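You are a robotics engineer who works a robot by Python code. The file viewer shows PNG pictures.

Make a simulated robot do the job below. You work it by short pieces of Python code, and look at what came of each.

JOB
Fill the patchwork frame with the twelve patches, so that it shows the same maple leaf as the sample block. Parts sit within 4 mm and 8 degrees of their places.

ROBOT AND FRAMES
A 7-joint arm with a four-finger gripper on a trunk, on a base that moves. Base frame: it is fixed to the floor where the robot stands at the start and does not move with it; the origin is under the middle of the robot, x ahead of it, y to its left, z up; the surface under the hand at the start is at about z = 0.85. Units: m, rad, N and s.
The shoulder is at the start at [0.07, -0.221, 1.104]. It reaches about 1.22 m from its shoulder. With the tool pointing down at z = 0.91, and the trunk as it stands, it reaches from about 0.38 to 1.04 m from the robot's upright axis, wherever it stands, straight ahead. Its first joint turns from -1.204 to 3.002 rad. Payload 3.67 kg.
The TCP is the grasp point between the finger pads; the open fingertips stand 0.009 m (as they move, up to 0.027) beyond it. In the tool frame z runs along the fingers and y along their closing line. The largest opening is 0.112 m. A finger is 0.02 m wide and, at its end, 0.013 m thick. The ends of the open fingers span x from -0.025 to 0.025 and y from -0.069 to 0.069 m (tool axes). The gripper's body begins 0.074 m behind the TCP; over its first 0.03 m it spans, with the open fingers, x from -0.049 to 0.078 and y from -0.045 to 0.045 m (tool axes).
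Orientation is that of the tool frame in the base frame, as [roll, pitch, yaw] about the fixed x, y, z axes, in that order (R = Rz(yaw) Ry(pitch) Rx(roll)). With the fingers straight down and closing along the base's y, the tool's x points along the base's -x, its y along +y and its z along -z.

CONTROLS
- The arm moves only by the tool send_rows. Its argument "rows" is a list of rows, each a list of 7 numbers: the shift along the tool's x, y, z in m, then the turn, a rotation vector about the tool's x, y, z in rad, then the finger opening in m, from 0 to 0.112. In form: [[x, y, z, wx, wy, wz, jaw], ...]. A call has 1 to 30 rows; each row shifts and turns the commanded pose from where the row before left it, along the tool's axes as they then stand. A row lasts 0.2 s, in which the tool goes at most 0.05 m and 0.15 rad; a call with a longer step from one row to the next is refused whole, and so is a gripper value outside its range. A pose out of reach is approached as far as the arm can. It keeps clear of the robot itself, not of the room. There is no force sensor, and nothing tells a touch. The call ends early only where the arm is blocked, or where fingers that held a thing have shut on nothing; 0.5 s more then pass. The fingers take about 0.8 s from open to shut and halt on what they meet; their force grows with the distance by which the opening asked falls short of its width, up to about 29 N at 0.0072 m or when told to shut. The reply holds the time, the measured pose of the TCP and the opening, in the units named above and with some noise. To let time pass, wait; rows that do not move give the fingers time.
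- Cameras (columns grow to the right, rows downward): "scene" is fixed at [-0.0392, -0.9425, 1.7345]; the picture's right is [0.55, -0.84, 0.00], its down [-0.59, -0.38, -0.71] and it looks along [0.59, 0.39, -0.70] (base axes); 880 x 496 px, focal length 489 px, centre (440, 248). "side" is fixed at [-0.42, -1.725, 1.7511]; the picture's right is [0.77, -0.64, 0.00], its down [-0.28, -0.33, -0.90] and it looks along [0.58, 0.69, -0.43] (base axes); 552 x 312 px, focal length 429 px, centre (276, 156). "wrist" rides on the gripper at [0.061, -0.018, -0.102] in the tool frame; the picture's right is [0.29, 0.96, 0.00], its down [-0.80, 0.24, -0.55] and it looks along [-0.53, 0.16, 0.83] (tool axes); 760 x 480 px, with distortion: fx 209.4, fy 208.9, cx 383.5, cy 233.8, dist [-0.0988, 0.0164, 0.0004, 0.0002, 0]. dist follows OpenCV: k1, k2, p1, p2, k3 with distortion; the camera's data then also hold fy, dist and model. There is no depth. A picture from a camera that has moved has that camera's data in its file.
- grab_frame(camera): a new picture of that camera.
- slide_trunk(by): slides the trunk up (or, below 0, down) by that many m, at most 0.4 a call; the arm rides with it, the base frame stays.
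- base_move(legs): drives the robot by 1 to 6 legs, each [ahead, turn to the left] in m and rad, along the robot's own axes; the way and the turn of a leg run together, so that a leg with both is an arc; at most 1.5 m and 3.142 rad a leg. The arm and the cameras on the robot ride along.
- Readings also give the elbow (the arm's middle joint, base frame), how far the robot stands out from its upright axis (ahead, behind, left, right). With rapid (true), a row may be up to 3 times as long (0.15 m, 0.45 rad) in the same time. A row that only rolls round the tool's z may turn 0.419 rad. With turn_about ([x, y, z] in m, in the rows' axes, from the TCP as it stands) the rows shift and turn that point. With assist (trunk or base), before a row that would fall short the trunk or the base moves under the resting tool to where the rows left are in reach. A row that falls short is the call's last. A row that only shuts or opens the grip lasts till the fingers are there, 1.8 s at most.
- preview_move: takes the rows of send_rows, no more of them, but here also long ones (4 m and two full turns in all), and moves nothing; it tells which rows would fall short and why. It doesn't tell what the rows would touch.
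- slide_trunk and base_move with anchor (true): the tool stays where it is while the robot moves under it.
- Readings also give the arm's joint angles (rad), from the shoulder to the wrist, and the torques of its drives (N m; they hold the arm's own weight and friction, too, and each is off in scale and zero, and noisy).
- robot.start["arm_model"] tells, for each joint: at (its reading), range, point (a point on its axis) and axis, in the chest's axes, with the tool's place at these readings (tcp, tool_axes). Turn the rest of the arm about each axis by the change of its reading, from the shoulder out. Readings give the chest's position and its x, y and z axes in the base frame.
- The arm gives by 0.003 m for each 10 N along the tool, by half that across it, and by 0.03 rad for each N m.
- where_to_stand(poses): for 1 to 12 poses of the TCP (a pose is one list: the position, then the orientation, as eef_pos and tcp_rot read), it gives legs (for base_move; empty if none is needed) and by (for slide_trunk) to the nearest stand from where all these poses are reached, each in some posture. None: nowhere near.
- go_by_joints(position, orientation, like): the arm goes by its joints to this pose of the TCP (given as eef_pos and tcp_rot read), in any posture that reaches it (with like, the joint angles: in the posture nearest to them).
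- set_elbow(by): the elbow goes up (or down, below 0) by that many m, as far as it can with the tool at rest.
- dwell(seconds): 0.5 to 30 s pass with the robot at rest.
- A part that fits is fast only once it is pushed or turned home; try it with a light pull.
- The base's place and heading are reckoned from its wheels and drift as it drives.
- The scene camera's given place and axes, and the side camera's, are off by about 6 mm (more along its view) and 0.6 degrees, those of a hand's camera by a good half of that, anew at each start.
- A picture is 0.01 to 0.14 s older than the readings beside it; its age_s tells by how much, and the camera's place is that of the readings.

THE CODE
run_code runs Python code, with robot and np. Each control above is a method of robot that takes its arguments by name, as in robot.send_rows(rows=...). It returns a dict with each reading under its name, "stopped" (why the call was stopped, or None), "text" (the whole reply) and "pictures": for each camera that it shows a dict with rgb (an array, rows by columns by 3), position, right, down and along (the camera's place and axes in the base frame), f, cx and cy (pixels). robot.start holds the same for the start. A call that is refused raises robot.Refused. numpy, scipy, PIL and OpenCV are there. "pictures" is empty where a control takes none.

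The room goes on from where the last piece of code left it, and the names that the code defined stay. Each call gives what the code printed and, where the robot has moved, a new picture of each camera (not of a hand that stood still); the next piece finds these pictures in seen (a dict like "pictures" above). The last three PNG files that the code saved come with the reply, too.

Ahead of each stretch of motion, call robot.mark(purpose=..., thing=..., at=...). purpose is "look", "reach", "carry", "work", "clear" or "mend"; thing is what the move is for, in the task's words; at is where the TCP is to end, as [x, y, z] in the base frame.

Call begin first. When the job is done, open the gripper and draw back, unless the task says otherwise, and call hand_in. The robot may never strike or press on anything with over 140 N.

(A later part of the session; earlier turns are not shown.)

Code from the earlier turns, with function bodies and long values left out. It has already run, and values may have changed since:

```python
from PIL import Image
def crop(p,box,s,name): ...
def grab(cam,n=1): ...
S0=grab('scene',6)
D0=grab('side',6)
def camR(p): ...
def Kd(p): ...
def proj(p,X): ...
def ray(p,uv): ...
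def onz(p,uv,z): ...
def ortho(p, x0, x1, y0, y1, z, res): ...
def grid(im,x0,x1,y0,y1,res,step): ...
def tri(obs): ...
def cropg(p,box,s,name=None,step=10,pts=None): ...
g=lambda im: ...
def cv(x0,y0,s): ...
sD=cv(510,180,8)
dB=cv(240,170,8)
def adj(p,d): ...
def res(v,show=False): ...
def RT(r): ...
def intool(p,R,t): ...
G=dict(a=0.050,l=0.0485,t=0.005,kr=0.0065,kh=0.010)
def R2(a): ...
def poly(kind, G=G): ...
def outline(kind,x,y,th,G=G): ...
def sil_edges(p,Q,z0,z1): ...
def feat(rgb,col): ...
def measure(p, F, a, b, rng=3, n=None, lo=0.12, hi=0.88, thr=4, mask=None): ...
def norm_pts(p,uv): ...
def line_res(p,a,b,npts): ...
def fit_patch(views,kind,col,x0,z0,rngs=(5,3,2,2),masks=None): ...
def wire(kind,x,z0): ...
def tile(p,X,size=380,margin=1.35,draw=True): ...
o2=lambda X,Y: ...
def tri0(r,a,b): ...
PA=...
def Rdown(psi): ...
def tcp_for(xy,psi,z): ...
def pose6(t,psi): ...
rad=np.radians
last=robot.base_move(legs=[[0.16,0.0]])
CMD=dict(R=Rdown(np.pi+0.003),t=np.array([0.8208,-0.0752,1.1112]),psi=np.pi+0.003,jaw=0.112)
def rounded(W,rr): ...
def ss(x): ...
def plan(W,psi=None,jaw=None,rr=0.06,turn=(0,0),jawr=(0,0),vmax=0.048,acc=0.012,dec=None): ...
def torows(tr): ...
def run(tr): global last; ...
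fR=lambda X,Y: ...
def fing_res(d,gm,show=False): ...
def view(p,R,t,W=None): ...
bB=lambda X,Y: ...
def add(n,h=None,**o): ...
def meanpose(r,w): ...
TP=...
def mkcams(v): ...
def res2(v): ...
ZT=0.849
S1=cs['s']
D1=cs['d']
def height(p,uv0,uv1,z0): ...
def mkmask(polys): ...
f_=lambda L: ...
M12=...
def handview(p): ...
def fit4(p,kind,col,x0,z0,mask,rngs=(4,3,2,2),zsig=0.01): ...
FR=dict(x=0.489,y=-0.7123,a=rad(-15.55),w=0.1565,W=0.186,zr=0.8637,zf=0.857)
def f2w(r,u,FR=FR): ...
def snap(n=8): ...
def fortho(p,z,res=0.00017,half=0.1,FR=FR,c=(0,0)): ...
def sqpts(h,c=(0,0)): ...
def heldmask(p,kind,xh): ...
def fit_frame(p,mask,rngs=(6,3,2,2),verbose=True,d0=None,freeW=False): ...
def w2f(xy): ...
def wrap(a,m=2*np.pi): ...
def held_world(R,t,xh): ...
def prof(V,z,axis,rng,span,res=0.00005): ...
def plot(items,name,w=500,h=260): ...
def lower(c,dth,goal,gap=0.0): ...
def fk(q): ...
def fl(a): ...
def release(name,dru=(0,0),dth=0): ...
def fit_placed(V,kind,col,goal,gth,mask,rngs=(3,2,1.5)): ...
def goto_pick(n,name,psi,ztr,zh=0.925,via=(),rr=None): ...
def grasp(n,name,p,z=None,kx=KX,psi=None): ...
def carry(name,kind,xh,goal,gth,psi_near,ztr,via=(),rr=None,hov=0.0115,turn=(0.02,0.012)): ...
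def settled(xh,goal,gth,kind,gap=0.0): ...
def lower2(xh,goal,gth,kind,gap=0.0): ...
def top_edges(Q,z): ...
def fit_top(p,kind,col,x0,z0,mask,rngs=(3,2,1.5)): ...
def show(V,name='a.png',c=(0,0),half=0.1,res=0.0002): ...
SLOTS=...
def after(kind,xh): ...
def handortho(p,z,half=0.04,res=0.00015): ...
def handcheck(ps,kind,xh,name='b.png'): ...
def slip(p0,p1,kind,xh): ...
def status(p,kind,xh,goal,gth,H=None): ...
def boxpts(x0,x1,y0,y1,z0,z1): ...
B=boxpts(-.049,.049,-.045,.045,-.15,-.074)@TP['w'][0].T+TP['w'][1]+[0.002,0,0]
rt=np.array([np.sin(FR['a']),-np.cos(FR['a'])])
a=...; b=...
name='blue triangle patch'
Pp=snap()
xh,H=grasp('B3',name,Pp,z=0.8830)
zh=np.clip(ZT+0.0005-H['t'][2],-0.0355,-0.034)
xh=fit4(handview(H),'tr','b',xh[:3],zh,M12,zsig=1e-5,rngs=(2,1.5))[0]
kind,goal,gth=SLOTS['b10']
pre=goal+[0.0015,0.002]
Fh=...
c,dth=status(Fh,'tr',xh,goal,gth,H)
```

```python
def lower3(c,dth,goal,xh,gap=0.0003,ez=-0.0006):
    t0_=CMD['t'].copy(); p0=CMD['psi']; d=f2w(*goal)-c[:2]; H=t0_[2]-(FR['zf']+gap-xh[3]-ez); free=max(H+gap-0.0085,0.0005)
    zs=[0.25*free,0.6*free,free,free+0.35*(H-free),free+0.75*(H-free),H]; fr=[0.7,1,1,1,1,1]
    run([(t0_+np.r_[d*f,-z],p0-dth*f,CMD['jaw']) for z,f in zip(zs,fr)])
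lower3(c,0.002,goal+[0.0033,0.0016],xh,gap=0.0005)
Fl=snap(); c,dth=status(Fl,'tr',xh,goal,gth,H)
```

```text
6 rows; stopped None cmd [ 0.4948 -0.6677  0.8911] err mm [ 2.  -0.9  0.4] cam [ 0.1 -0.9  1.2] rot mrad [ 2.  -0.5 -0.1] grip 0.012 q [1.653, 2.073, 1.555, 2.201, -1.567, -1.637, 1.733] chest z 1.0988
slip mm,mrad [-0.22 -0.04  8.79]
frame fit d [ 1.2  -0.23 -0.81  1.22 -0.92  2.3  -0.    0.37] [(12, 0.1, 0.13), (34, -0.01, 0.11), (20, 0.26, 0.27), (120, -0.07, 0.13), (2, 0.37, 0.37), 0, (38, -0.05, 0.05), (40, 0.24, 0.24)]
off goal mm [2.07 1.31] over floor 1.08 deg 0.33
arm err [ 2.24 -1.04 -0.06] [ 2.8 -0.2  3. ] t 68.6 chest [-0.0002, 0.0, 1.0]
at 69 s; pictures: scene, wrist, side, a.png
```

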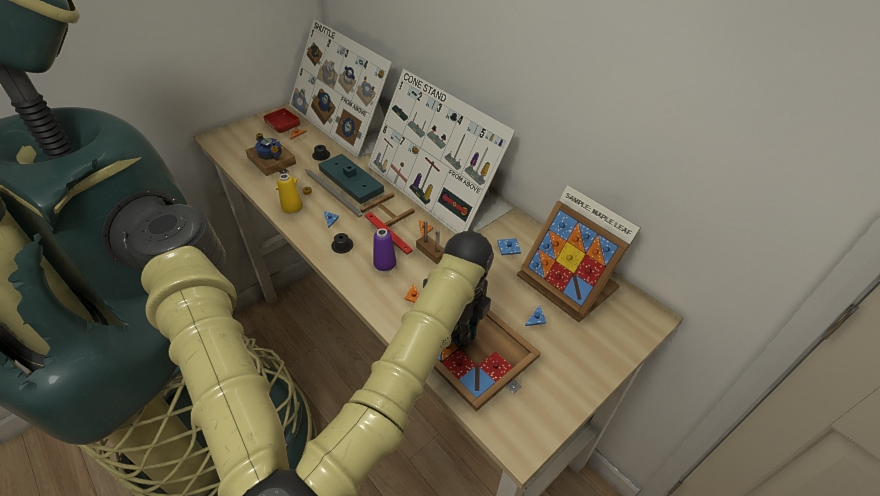

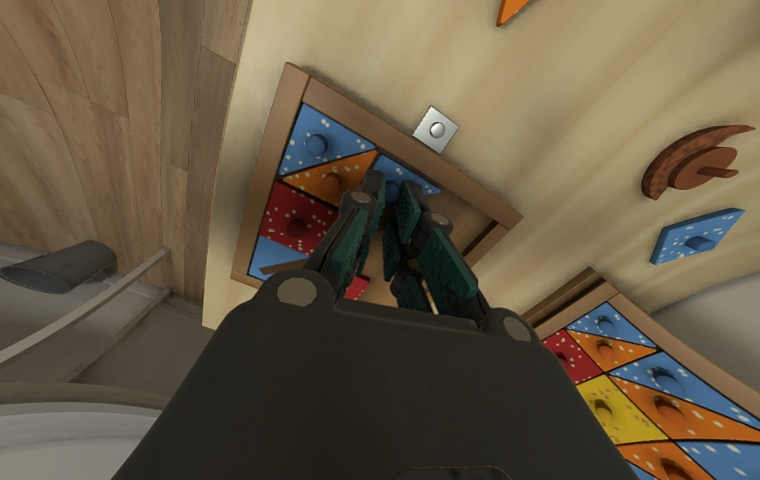

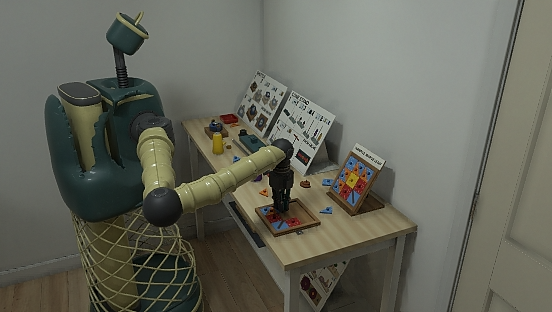

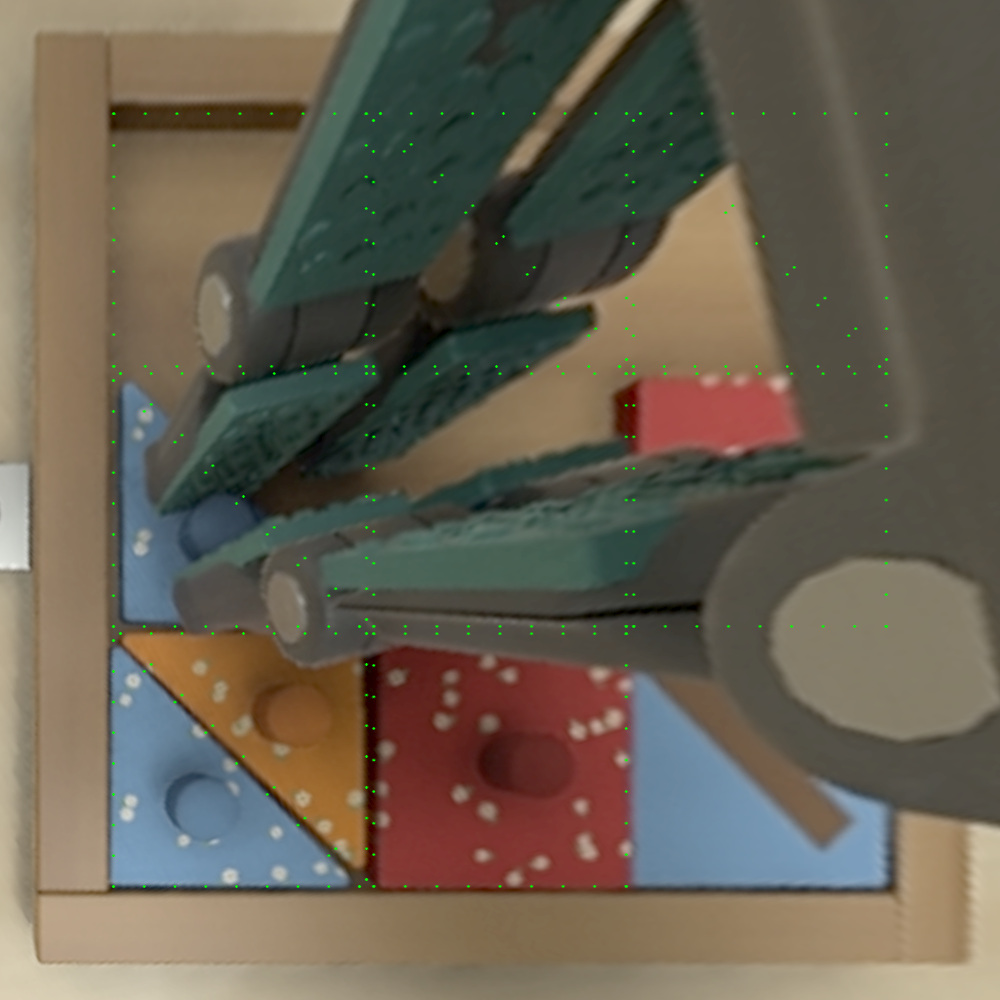

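```python
release(name,(-0.0023,-0.0015),rad(0.2))
V=after('tr',xh)
name='orange triangle patch'
OFF=np.array([0.002,0.0,-0.0005]); PA['O2'][2][:2]+=[-0.001,-0.0008]
goto_pick('O2',name,rad(160),1.0,rr=[(0.095,0.11),(0.04,0.065)])
Pp=snap(); print(last['elbow'])
Vp=view(Pp,Pp['R'],Pp['t'])
bx=(0.62,0.86,-0.56,-0.26)
Image.fromarray(grid(g(ortho(Vp,*bx,ZT,0.0003)),*bx,0.0003,0.02)).save('b.png')
```

```text
2 rows; stopped None cmd [ 0.494  -0.6651  0.8911] err mm [ 1.9 -1.9  1.3] cam [ 1.7 -2.9  1.1] rot mrad [ 2.  -0.5  3.3] grip 0.012 q [1.653, 2.075, 1.557, 2.206, -1.567, -1.639, 1.737] chest z 1.0983
1 rows; stopped None cmd [ 0.494  -0.6651  0.8911] err mm [1.7 0.3 0.9] cam [ 2.2 -0.5  1.3] rot mrad [ 2.  -0.5  3.3] grip 0.0199 q [1.651, 2.075, 1.557, 2.206, -1.567, -1.639, 1.738] chest z 1.0984
frame fit d [ 0.72 -0.89 -0.9   0.56 -0.02  3.18 -0.    0.35] [(11, 0.01, 0.06), (28, 0.02, 0.1), (20, 0.16, 0.24), (120, -0.05, 0.14), 0, 0, (26, -0.04, 0.05), (40, 0.19, 0.19)]
arm err [ 2.78 -0.92  0.15]
15 rows; stopped None cmd [ 0.755  -0.4131  0.925 ] err mm [ 1.5  1.9 -0.7] cam [ 1.  -1.  -1.6] rot mrad [ 2.3  4.5 -1.5] grip 0.026 q [1.501, 1.337, 1.751, 2.103, -1.524, -1.677, 1.121] chest z 1.0985
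[0.3881, -0.7174, 1.0968]
at 74 s; pictures: scene, wrist, side, a.png, b.png
```

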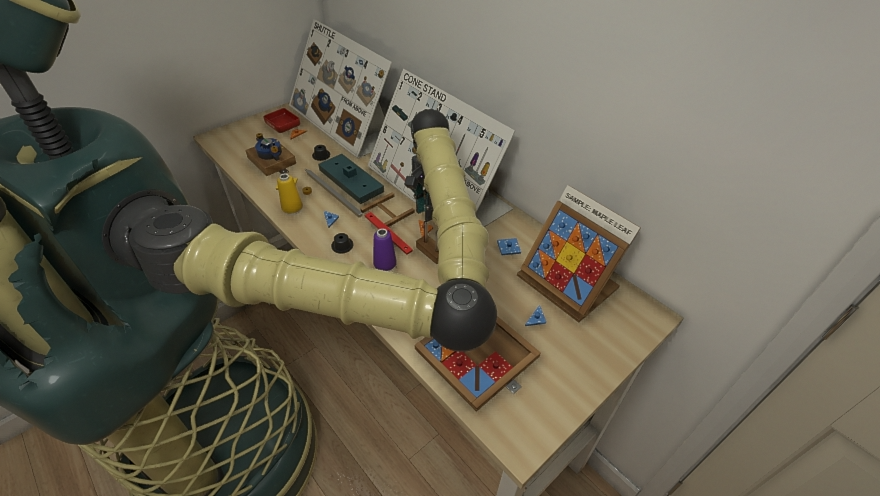

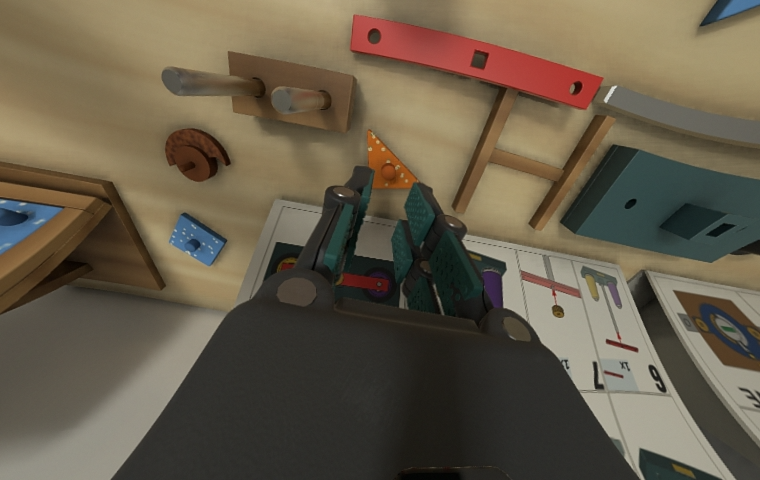

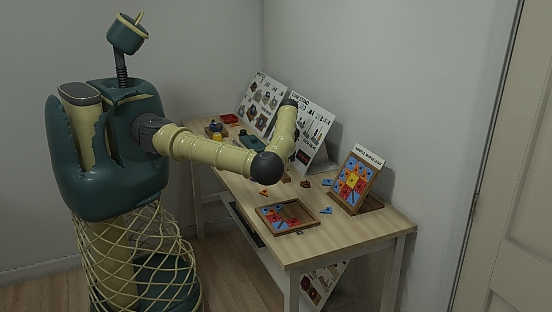

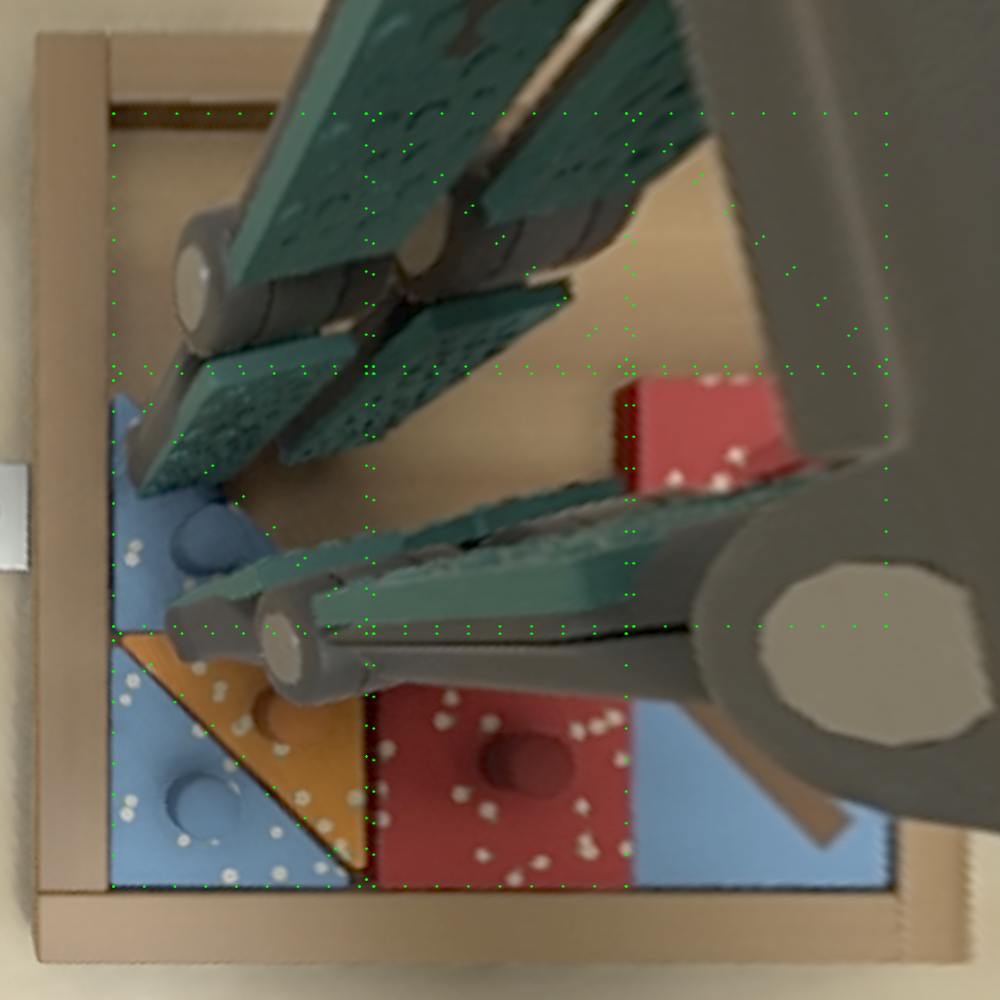

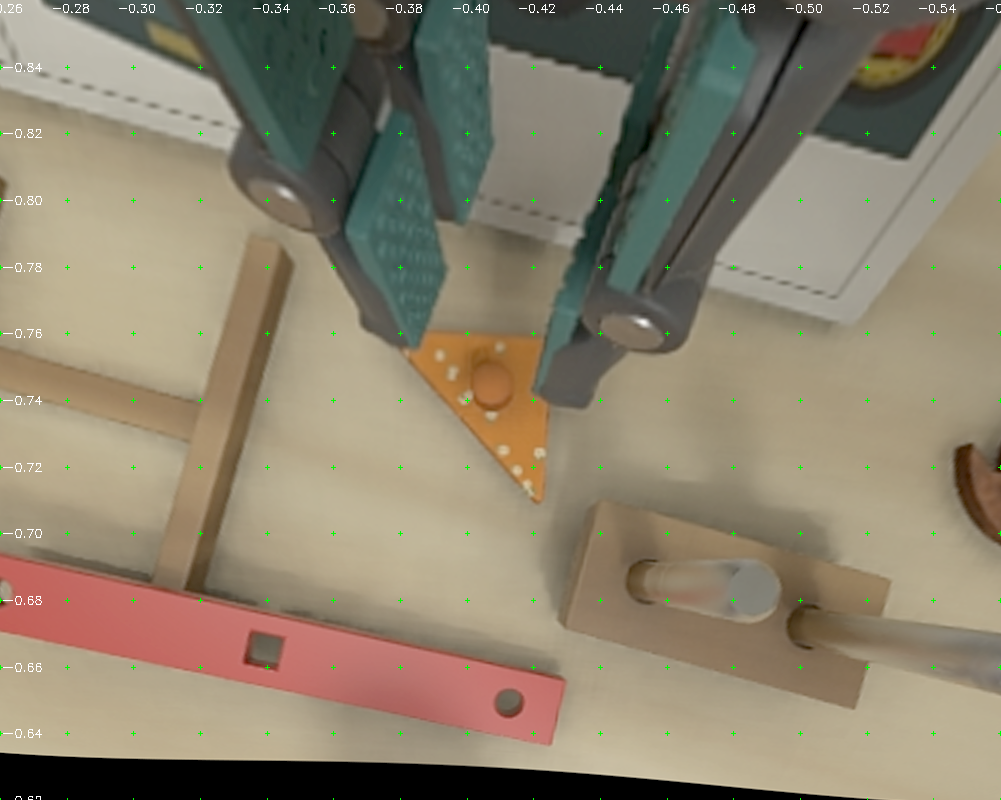

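```python
def inhand(H,n,xh):
    k,col,_=PA[n]; zh=float(np.clip(0.5*(ZT+0.0003-H['t'][2])+0.5*(-0.0345),-0.036,-0.0335))
    x,e,m=fit4(handview(H),k,col,xh[:3],zh,M12,zsig=1e-5,rngs=(2,1.5)); print('xh',x,e,m); return x
def carry(name,kind,xh,goal,gth,psi_near,ztr,via=(),rr=None,hov=0.012,turn=(0.02,0.025)):
    per=np.pi/2 if kind=='sq' else 2*np.pi
    psi=psi_near+wrap(gth-xh[2]-0.003-psi_near,per)
    h=np.r_[f2w(*goal)-R2(psi)@xh[:2],FR['zf']+hov-xh[3]]-OFF
    robot.mark(purpose='carry',thing=name,at=fl(h-[0,0,hov]))
    W=[[CMD['t'][0],CMD['t'][1],ztr]]+list(via)+[[h[0],h[1],ztr],h]
    up=ztr-CMD['t'][2]-0.015; dn=ztr-h[2]-0.012
    rr=rr or [(up,up*1.2)]+[0.15]*len(via)+[(max(dn*1.3,0.04),dn)]
    run(plan(W,psi,rr=rr,turn=turn,dec=0.0055,vmax=0.0495))
    return snap()
xh,H=grasp('O2',name,Pp,z=0.8840,kx=0.015); xh=inhand(H,'O2',xh)
OFF=np.array([0.002,0.0008,-0.0005])
kind,goal,gth=SLOTS['o10']; pre=goal+[0.001,0.001]
Fh=carry(name,'tr',xh,pre,gth,rad(148),1.0,rr=[(0.07,0.06),(0.11,0.082)],turn=(0.1,0.03))
c,dth=status(Fh,'tr',xh,goal,gth,H); handcheck([H,Fh],'tr',xh)
```

```text
patch [ 0.7408 -0.4076 -0.8324  0.85  ] 0.25 [41, 52, 32] move [ -1.  -0. -41.]
6 rows; stopped None cmd [ 0.7539 -0.4131  0.884 ] err mm [0.8 0.6 0.4] cam [-0.7 -0.2  0.1] rot mrad [-3.4  1.2 -0.5] grip 0.0123 q [1.471, 1.347, 1.698, 2.117, -1.578, -1.613, 1.122] chest z 1.0985
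in hand [ 0.0145  0.0007 -3.6385 -0.0345] 0.09 [0, 31, 21] turned -0.77
xh [ 0.0144  0.0008 -3.6387 -0.0347] 0.1 [0, 32, 21]
17 rows; stopped None cmd [ 0.5204 -0.6823  0.9032] err mm [0.8 1.6 0.5] cam [1.  0.  0.8] rot mrad [-1.9  0.   3.1] grip 0.0123 q [1.548, 2.021, 1.649, 2.149, -1.536, -1.613, 0.693] chest z 1.0982
slip mm,mrad [-0.05  0.07 -7.21]
frame fit d [ 0.12 -0.33 -0.77  0.14 -0.08  2.73  0.    0.19] [(120, 0.02, 0.11), (20, -0.43, 0.43), (86, 0.05, 0.09), 0, (40, 0.06, 0.08), (40, 0.01, 0.04), (40, 0.04, 0.06), (40, -0.05, 0.15)]
off goal mm [1.93 0.17] over floor 12.38 deg -0.28
arm err [ 0.99  0.39 -0.1 ] [-3.1  0.   5.3] t 80.0 chest [0.0001, -0.0024, 1.0]
at 80 s; pictures: scene, wrist, side, a.png, b.png
```

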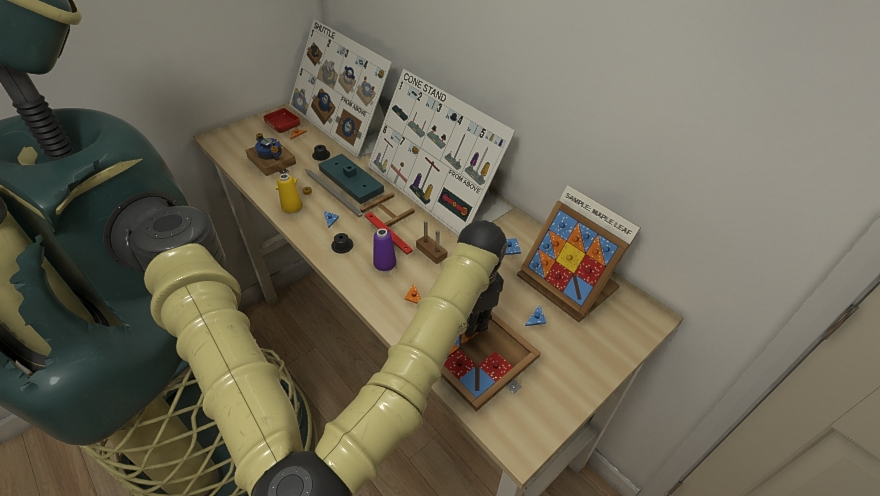

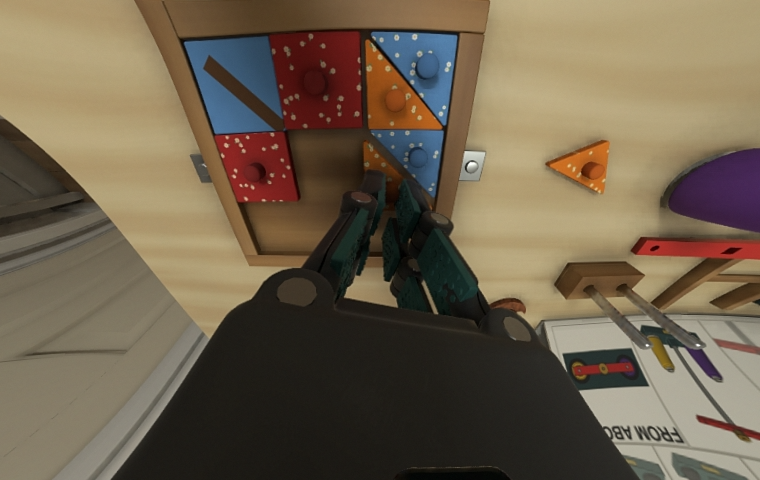

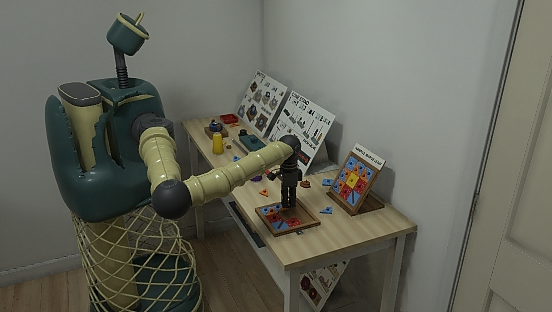

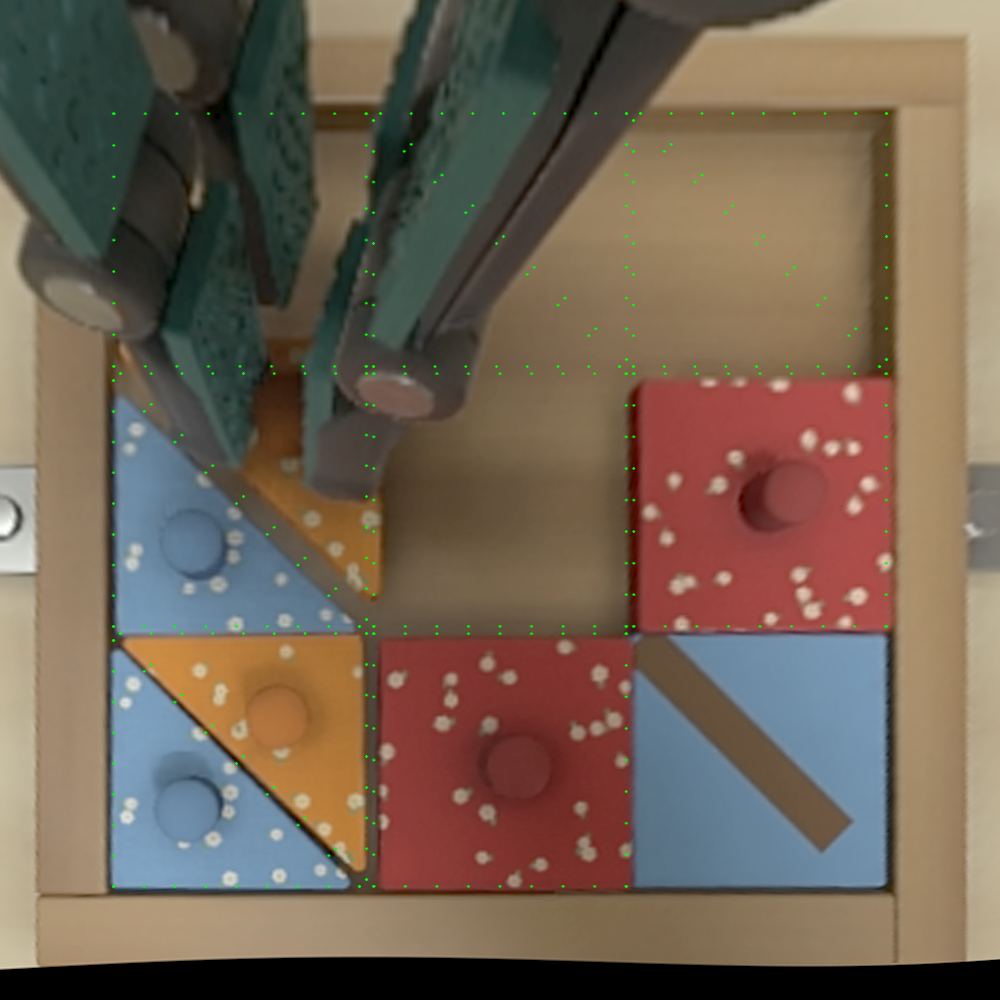

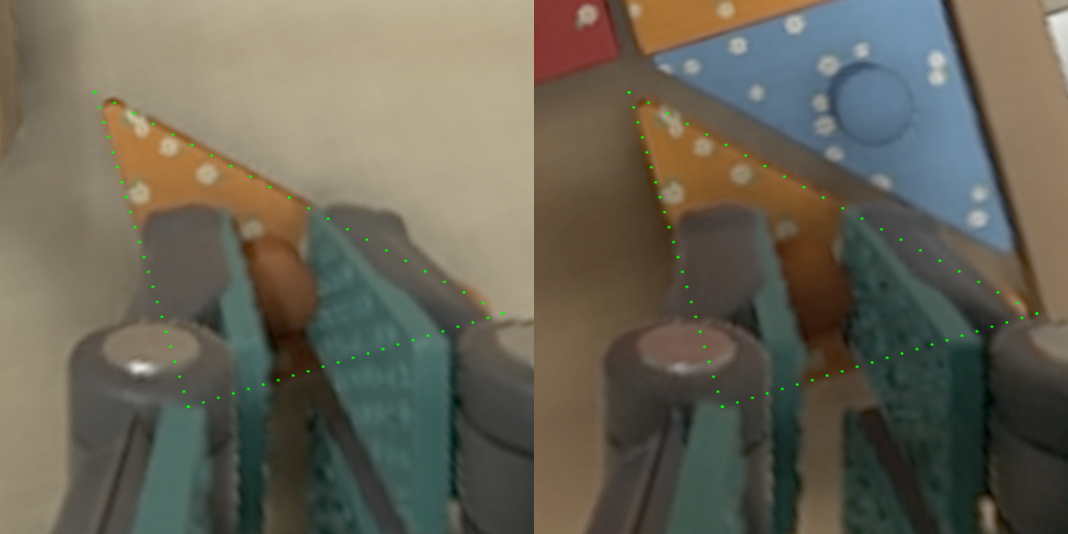

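```python
lower3(c,dth*0.5,goal+[0.0003,-0.0002],xh,ez=-0.0003)
Fl=snap(); c,dth=status(Fl,'tr',xh,goal,gth,H)
```

```text
6 rows; stopped None cmd [ 0.5205 -0.6806  0.8913] err mm [ 2.2 -0.6  1.5] cam [ 1.1 -1.   1.1] rot mrad [-0.  -1.2  0.7] grip 0.0123 q [1.543, 2.021, 1.625, 2.147, -1.548, -1.588, 0.691] chest z 1.0981
slip mm,mrad [-0.02  0.04 -2.62]
frame fit d [-0.23 -0.71 -1.    0.51 -0.2   2.32  0.    0.13] [(119, 0.01, 0.1), (21, -0.24, 0.24), (85, 0.04, 0.07), 0, (40, 0.05, 0.09), (40, 0.01, 0.03), (40, 0.03, 0.05), (40, -0.02, 0.11)]
off goal mm [1.97 0.72] over floor 0.9 deg -0.04
arm err [ 1.42 -1.59  0.31] [-1.1 -0.3  2.4] t 81.3 chest [-0.0002, -0.0018, 1.0]
at 81 s; pictures: scene, wrist, side, a.png
```

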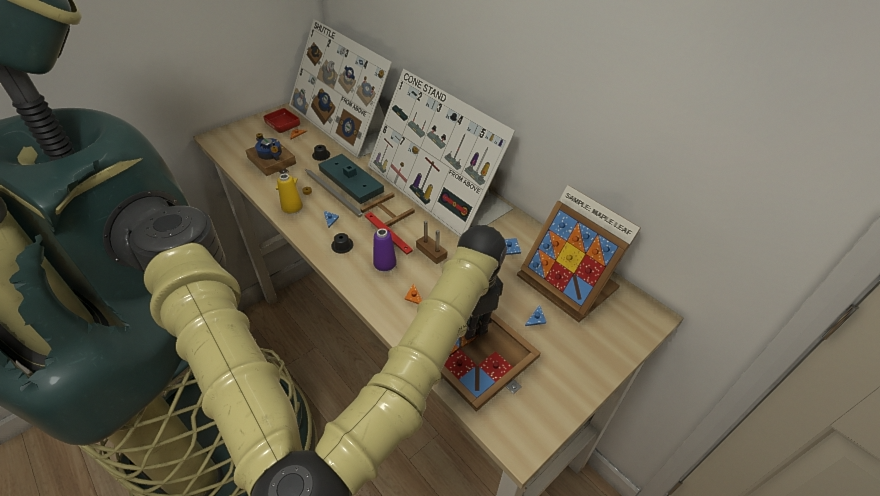

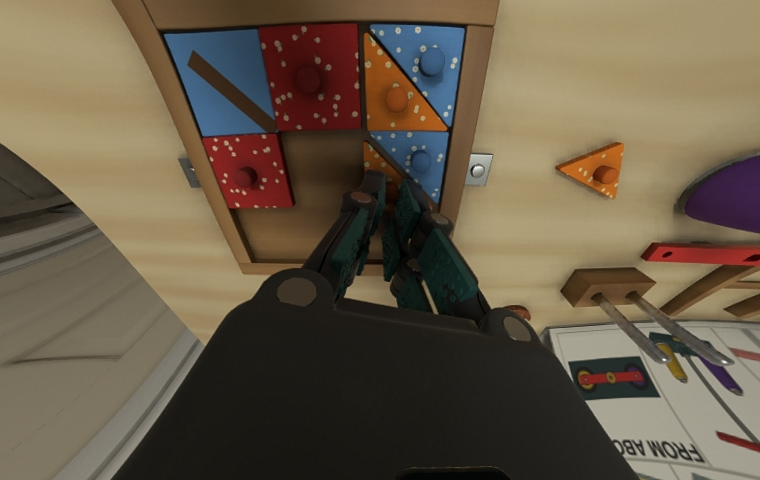

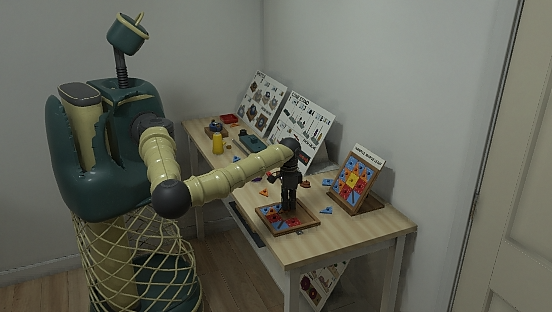

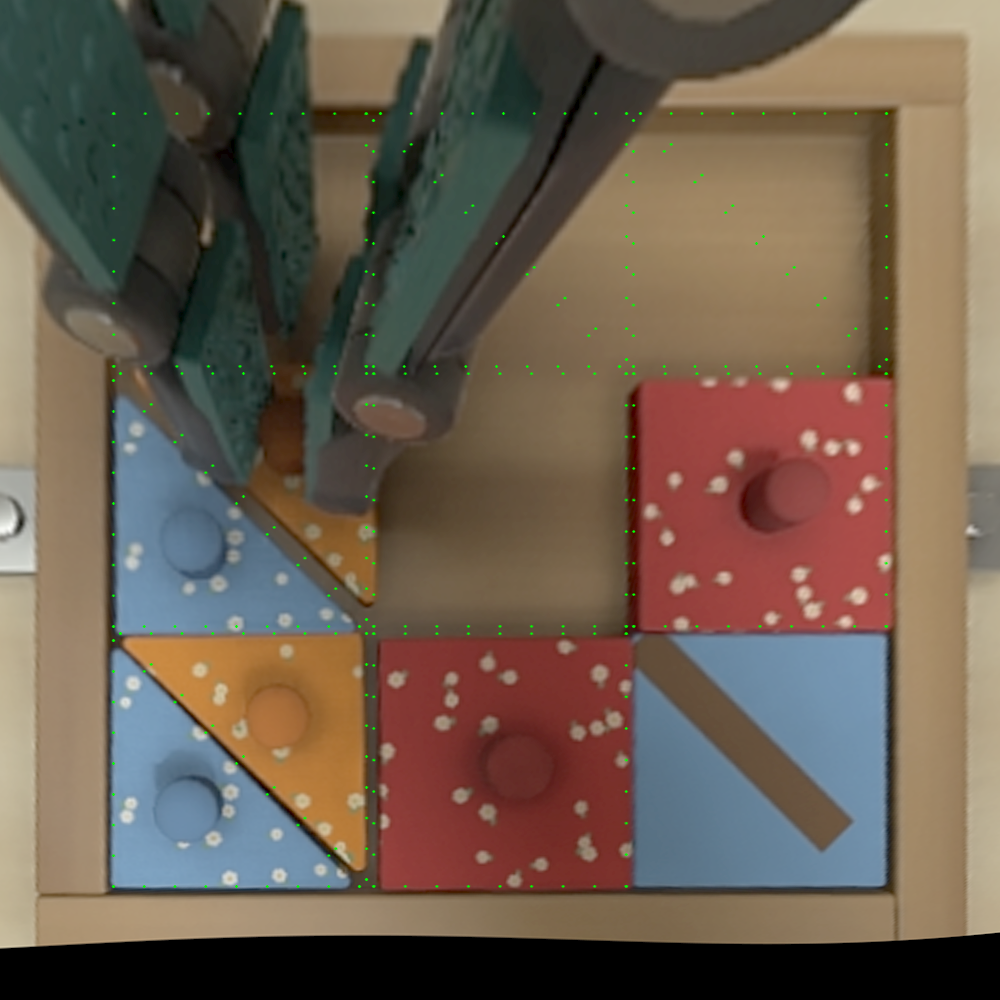

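```python
release(name,(-0.0026,-0.0017))
V=after('tr',xh)
name='blue square patch'
OFF=np.array([0.0025,0.001,-0.0005]); PA['BS'][2]=np.array([0.8046,-0.6252,0.7108])
goto_pick('BS',name,rad(164.5),0.952,via=[np.r_[f2w(-0.17,0.17),0.952]],rr=[(0.048,0.05),0.08,(0.04,0.027)])
Pp=snap(); print(last['elbow'])
```

```text
2 rows; stopped None cmd [ 0.5196 -0.6776  0.8913] err mm [ 1.6 -0.4  0.6] cam [ 0.8 -0.3  0.9] rot mrad [-0.  -1.2  0.7] grip 0.0123 q [1.543, 2.023, 1.625, 2.152, -1.546, -1.587, 0.695] chest z 1.0978
1 rows; stopped None cmd [ 0.5196 -0.6776  0.8913] err mm [0.5 0.3 1.3] cam [ 0.4 -0.1  0.9] rot mrad [1.  0.5 0.7] grip 0.0199 q [1.543, 2.025, 1.623, 2.154, -1.546, -1.587, 0.695] chest z 1.0978
frame fit d [ 0.49 -0.73 -1.13  0.23  0.11  2.4   0.    0.17] [(120, 0.0, 0.11), (23, -0.2, 0.2), (78, 0.03, 0.07), 0, (40, 0.04, 0.11), (40, 0.05, 0.06), (40, -0.02, 0.06), (40, -0.05, 0.22)]
arm err [ 0.92 -0.68 -0.03]
12 rows; stopped None cmd [ 0.8166 -0.6302  0.925 ] err mm [0.5 3.1 0.8] cam [0.2 0.9 0.6] rot mrad [2.9 4.4 4.9] grip 0.026 q [1.536, 1.419, 1.696, 1.705, -1.562, -1.665, 0.557] chest z 1.1047
[0.3517, -0.7297, 1.1068]
at 86 s; pictures: scene, wrist, side, a.png
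```

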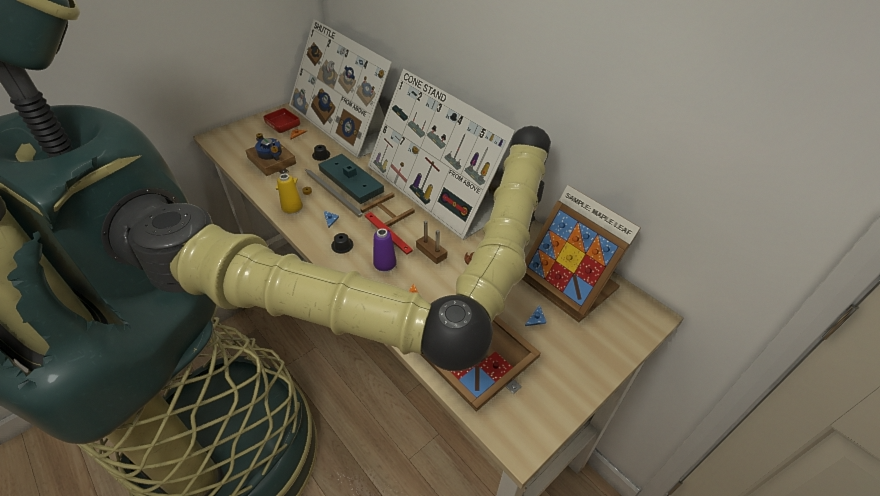

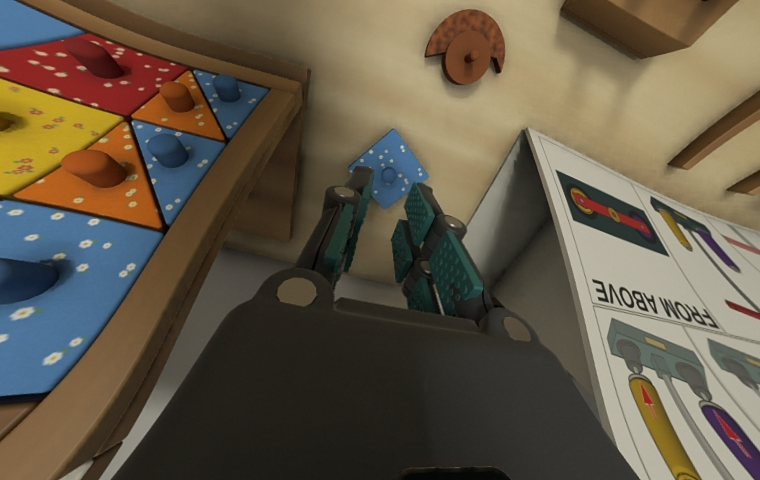

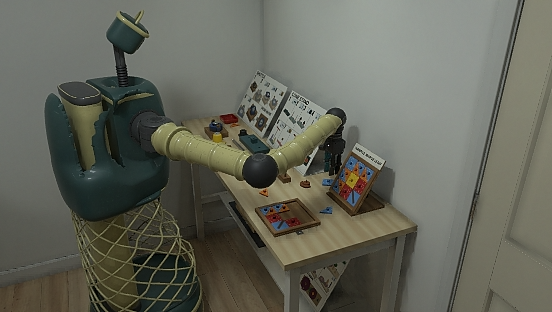

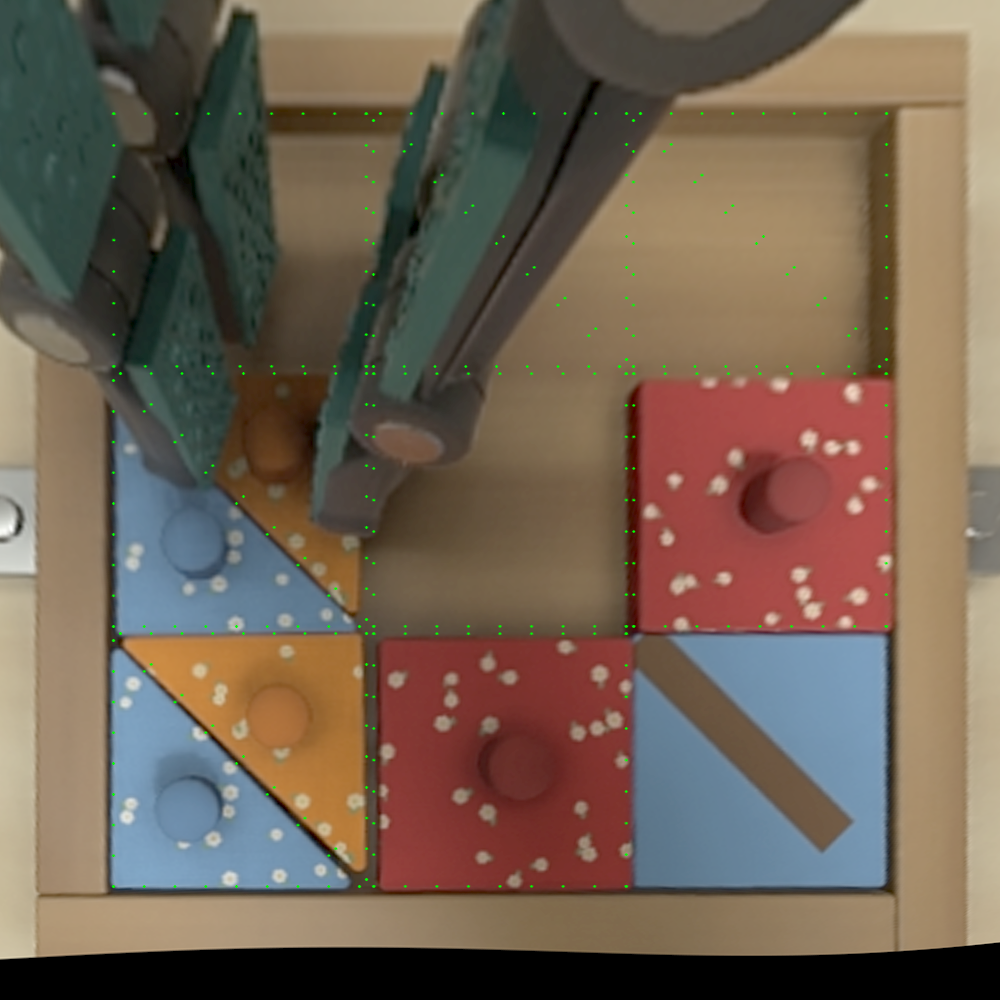

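```python
xh,H=grasp('BS',name,Pp,z=0.8835,kx=0.015); xh=inhand(H,'BS',xh)
OFF=np.array([0.0018,0.0,-0.0005])
kind,goal,gth=SLOTS['b00']; pre=goal+[0.002,-0.0002]
Fh=carry(name,'sq',xh,pre,gth,rad(108),0.952,via=[np.r_[f2w(-0.168,0.17),0.952]],rr=[(0.05,0.045),0.07,(0.05,0.036)],turn=(0.13,0.025))
c,dth=status(Fh,'sq',xh,goal,gth,H); handcheck([H,Fh],'sq',xh)
```

```text
patch [ 0.8047 -0.6236  0.7088  0.8484] 0.11 [33, 60, 58, 19] move [  2.5   0.4 -41.5]
6 rows; stopped None cmd [ 0.819  -0.6298  0.8835] err mm [0.2 2.6 0.9] cam [1.  1.4 0.6] rot mrad [-2.5  0.7  5.9] grip 0.012 q [1.508, 1.419, 1.646, 1.705, -1.58, -1.587, 0.555] chest z 1.104
in hand [ 0.0145 -0.0002 -2.1567 -0.0351] 0.07 [8, 60, 60, 4] turned 0.32
xh [ 0.0145 -0.0002 -2.1566 -0.0347] 0.08 [9, 60, 60, 4]
16 rows; stopped None cmd [ 0.5548 -0.6919  0.9032] err mm [ 1.6 -0.5  0.8] cam [ 1.1 -1.2 -0.9] rot mrad [2.  0.2 0.8] grip 0.012 q [1.63, 1.95, 1.573, 2.084, -1.564, -1.63, 1.398] chest z 1.1085
slip mm,mrad [ 0.  0. -0.]
frame fit d [ 0.34 -0.09 -1.05  1.85 -0.89 -0.11  0.    0.2 ] [(89, -0.03, 0.15), (20, -0.23, 0.23), (88, 0.03, 0.13), (83, 0.04, 0.15), (40, 0.51, 0.51), (40, -0.02, 0.09), (40, 0.1, 0.1), (40, -0.18, 0.19)]
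off goal mm [ 2.8  -0.12] over floor 11.39 deg -0.18
arm err [ 1.66 -0.89 -1.15] [ 2.8  0.1 -0.2] t 92.4 chest [0.0002, -0.0041, 1.0]
at 92 s; pictures: scene, wrist, side, a.png, b.png
```

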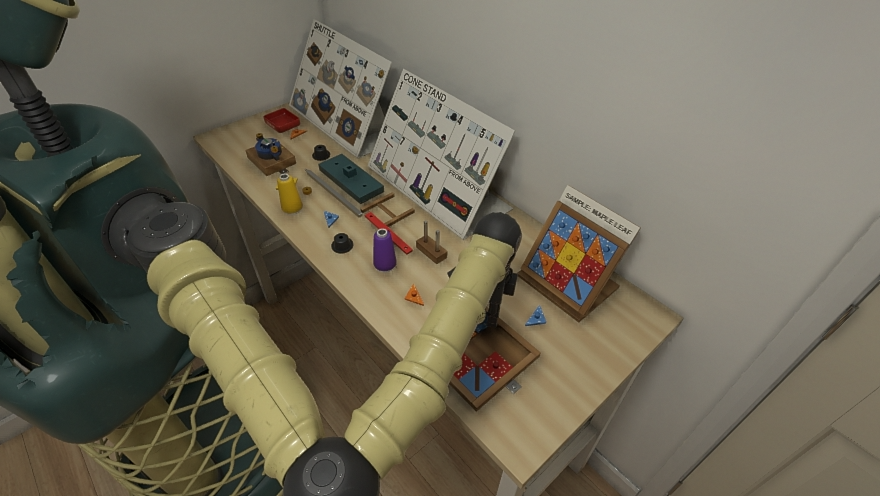

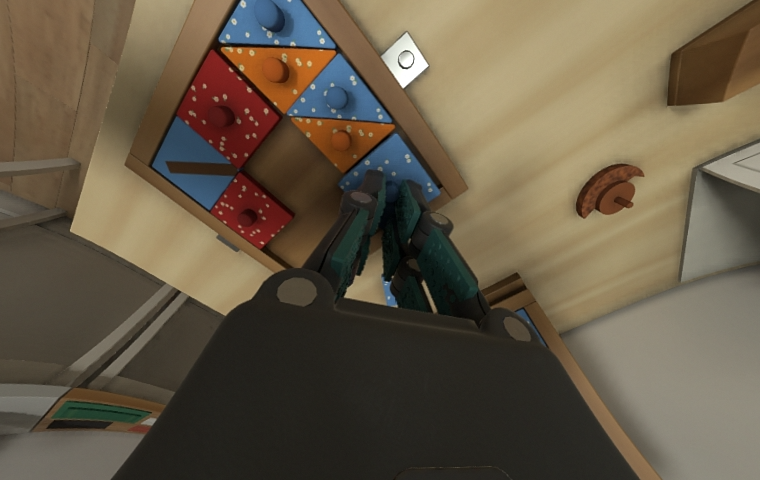

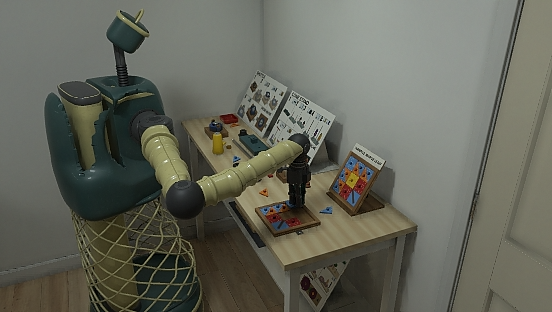

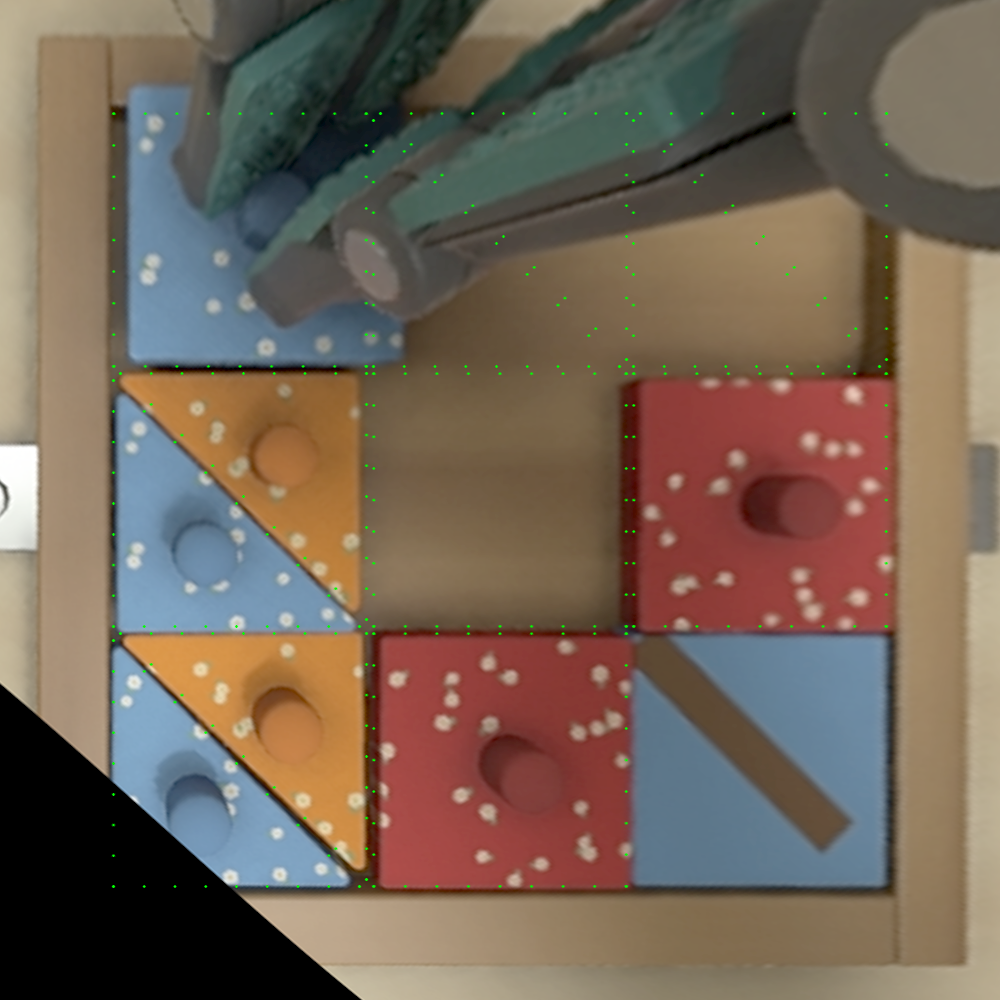

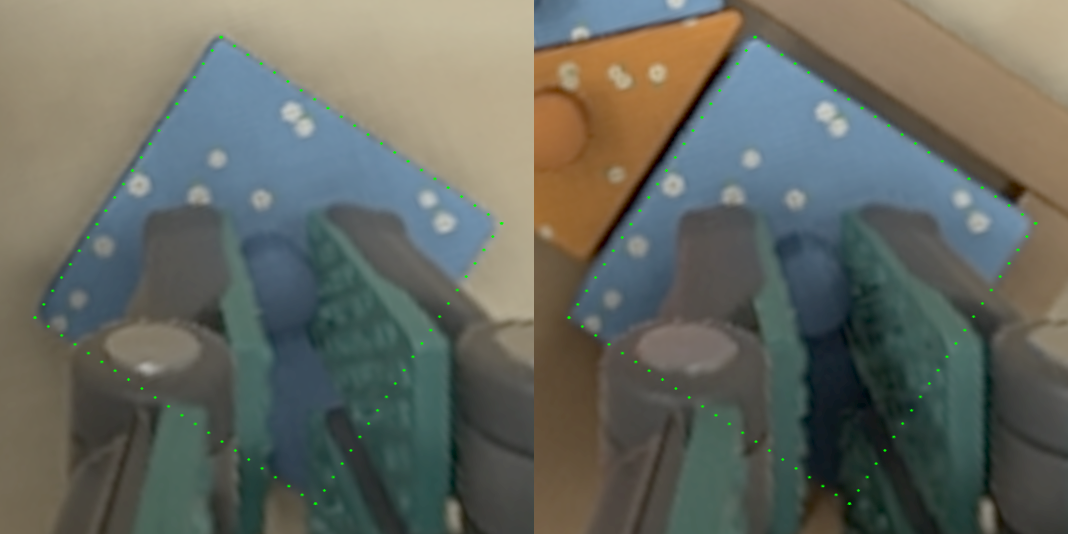

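```python
lower3(c,0,goal+[0.0015,-0.0002],xh,ez=-0.0003)
Fl=snap(); c,dth=status(Fl,'sq',xh,goal,gth,H)
```

```text
6 rows; stopped None cmd [ 0.5551 -0.6906  0.8913] err mm [1.  0.1 1.7] cam [0.8 0.4 0.2] rot mrad [-3.7 -5.  -0.2] grip 0.012 q [1.625, 1.951, 1.553, 2.089, -1.58, -1.604, 1.401] chest z 1.1082
slip mm,mrad [ 0.  0. -0.]
frame fit d [ 0.26 -0.54 -0.77  1.99 -1.23  0.24  0.    0.16] [(88, 0.0, 0.11), (19, -0.29, 0.29), (86, 0.03, 0.1), (81, 0.06, 0.15), (40, 0.47, 0.47), (40, 0.01, 0.09), (40, 0.12, 0.12), (40, -0.17, 0.17)]
off goal mm [ 1.32 -0.42] over floor 0.89 deg -0.22
arm err [ 1.32 -0.5   0.33] [-1.7 -4.9 -0.8] t 94.0 chest [-0.0001, -0.0033, 1.0]
at 94 s; pictures: scene, wrist, side, a.png
```

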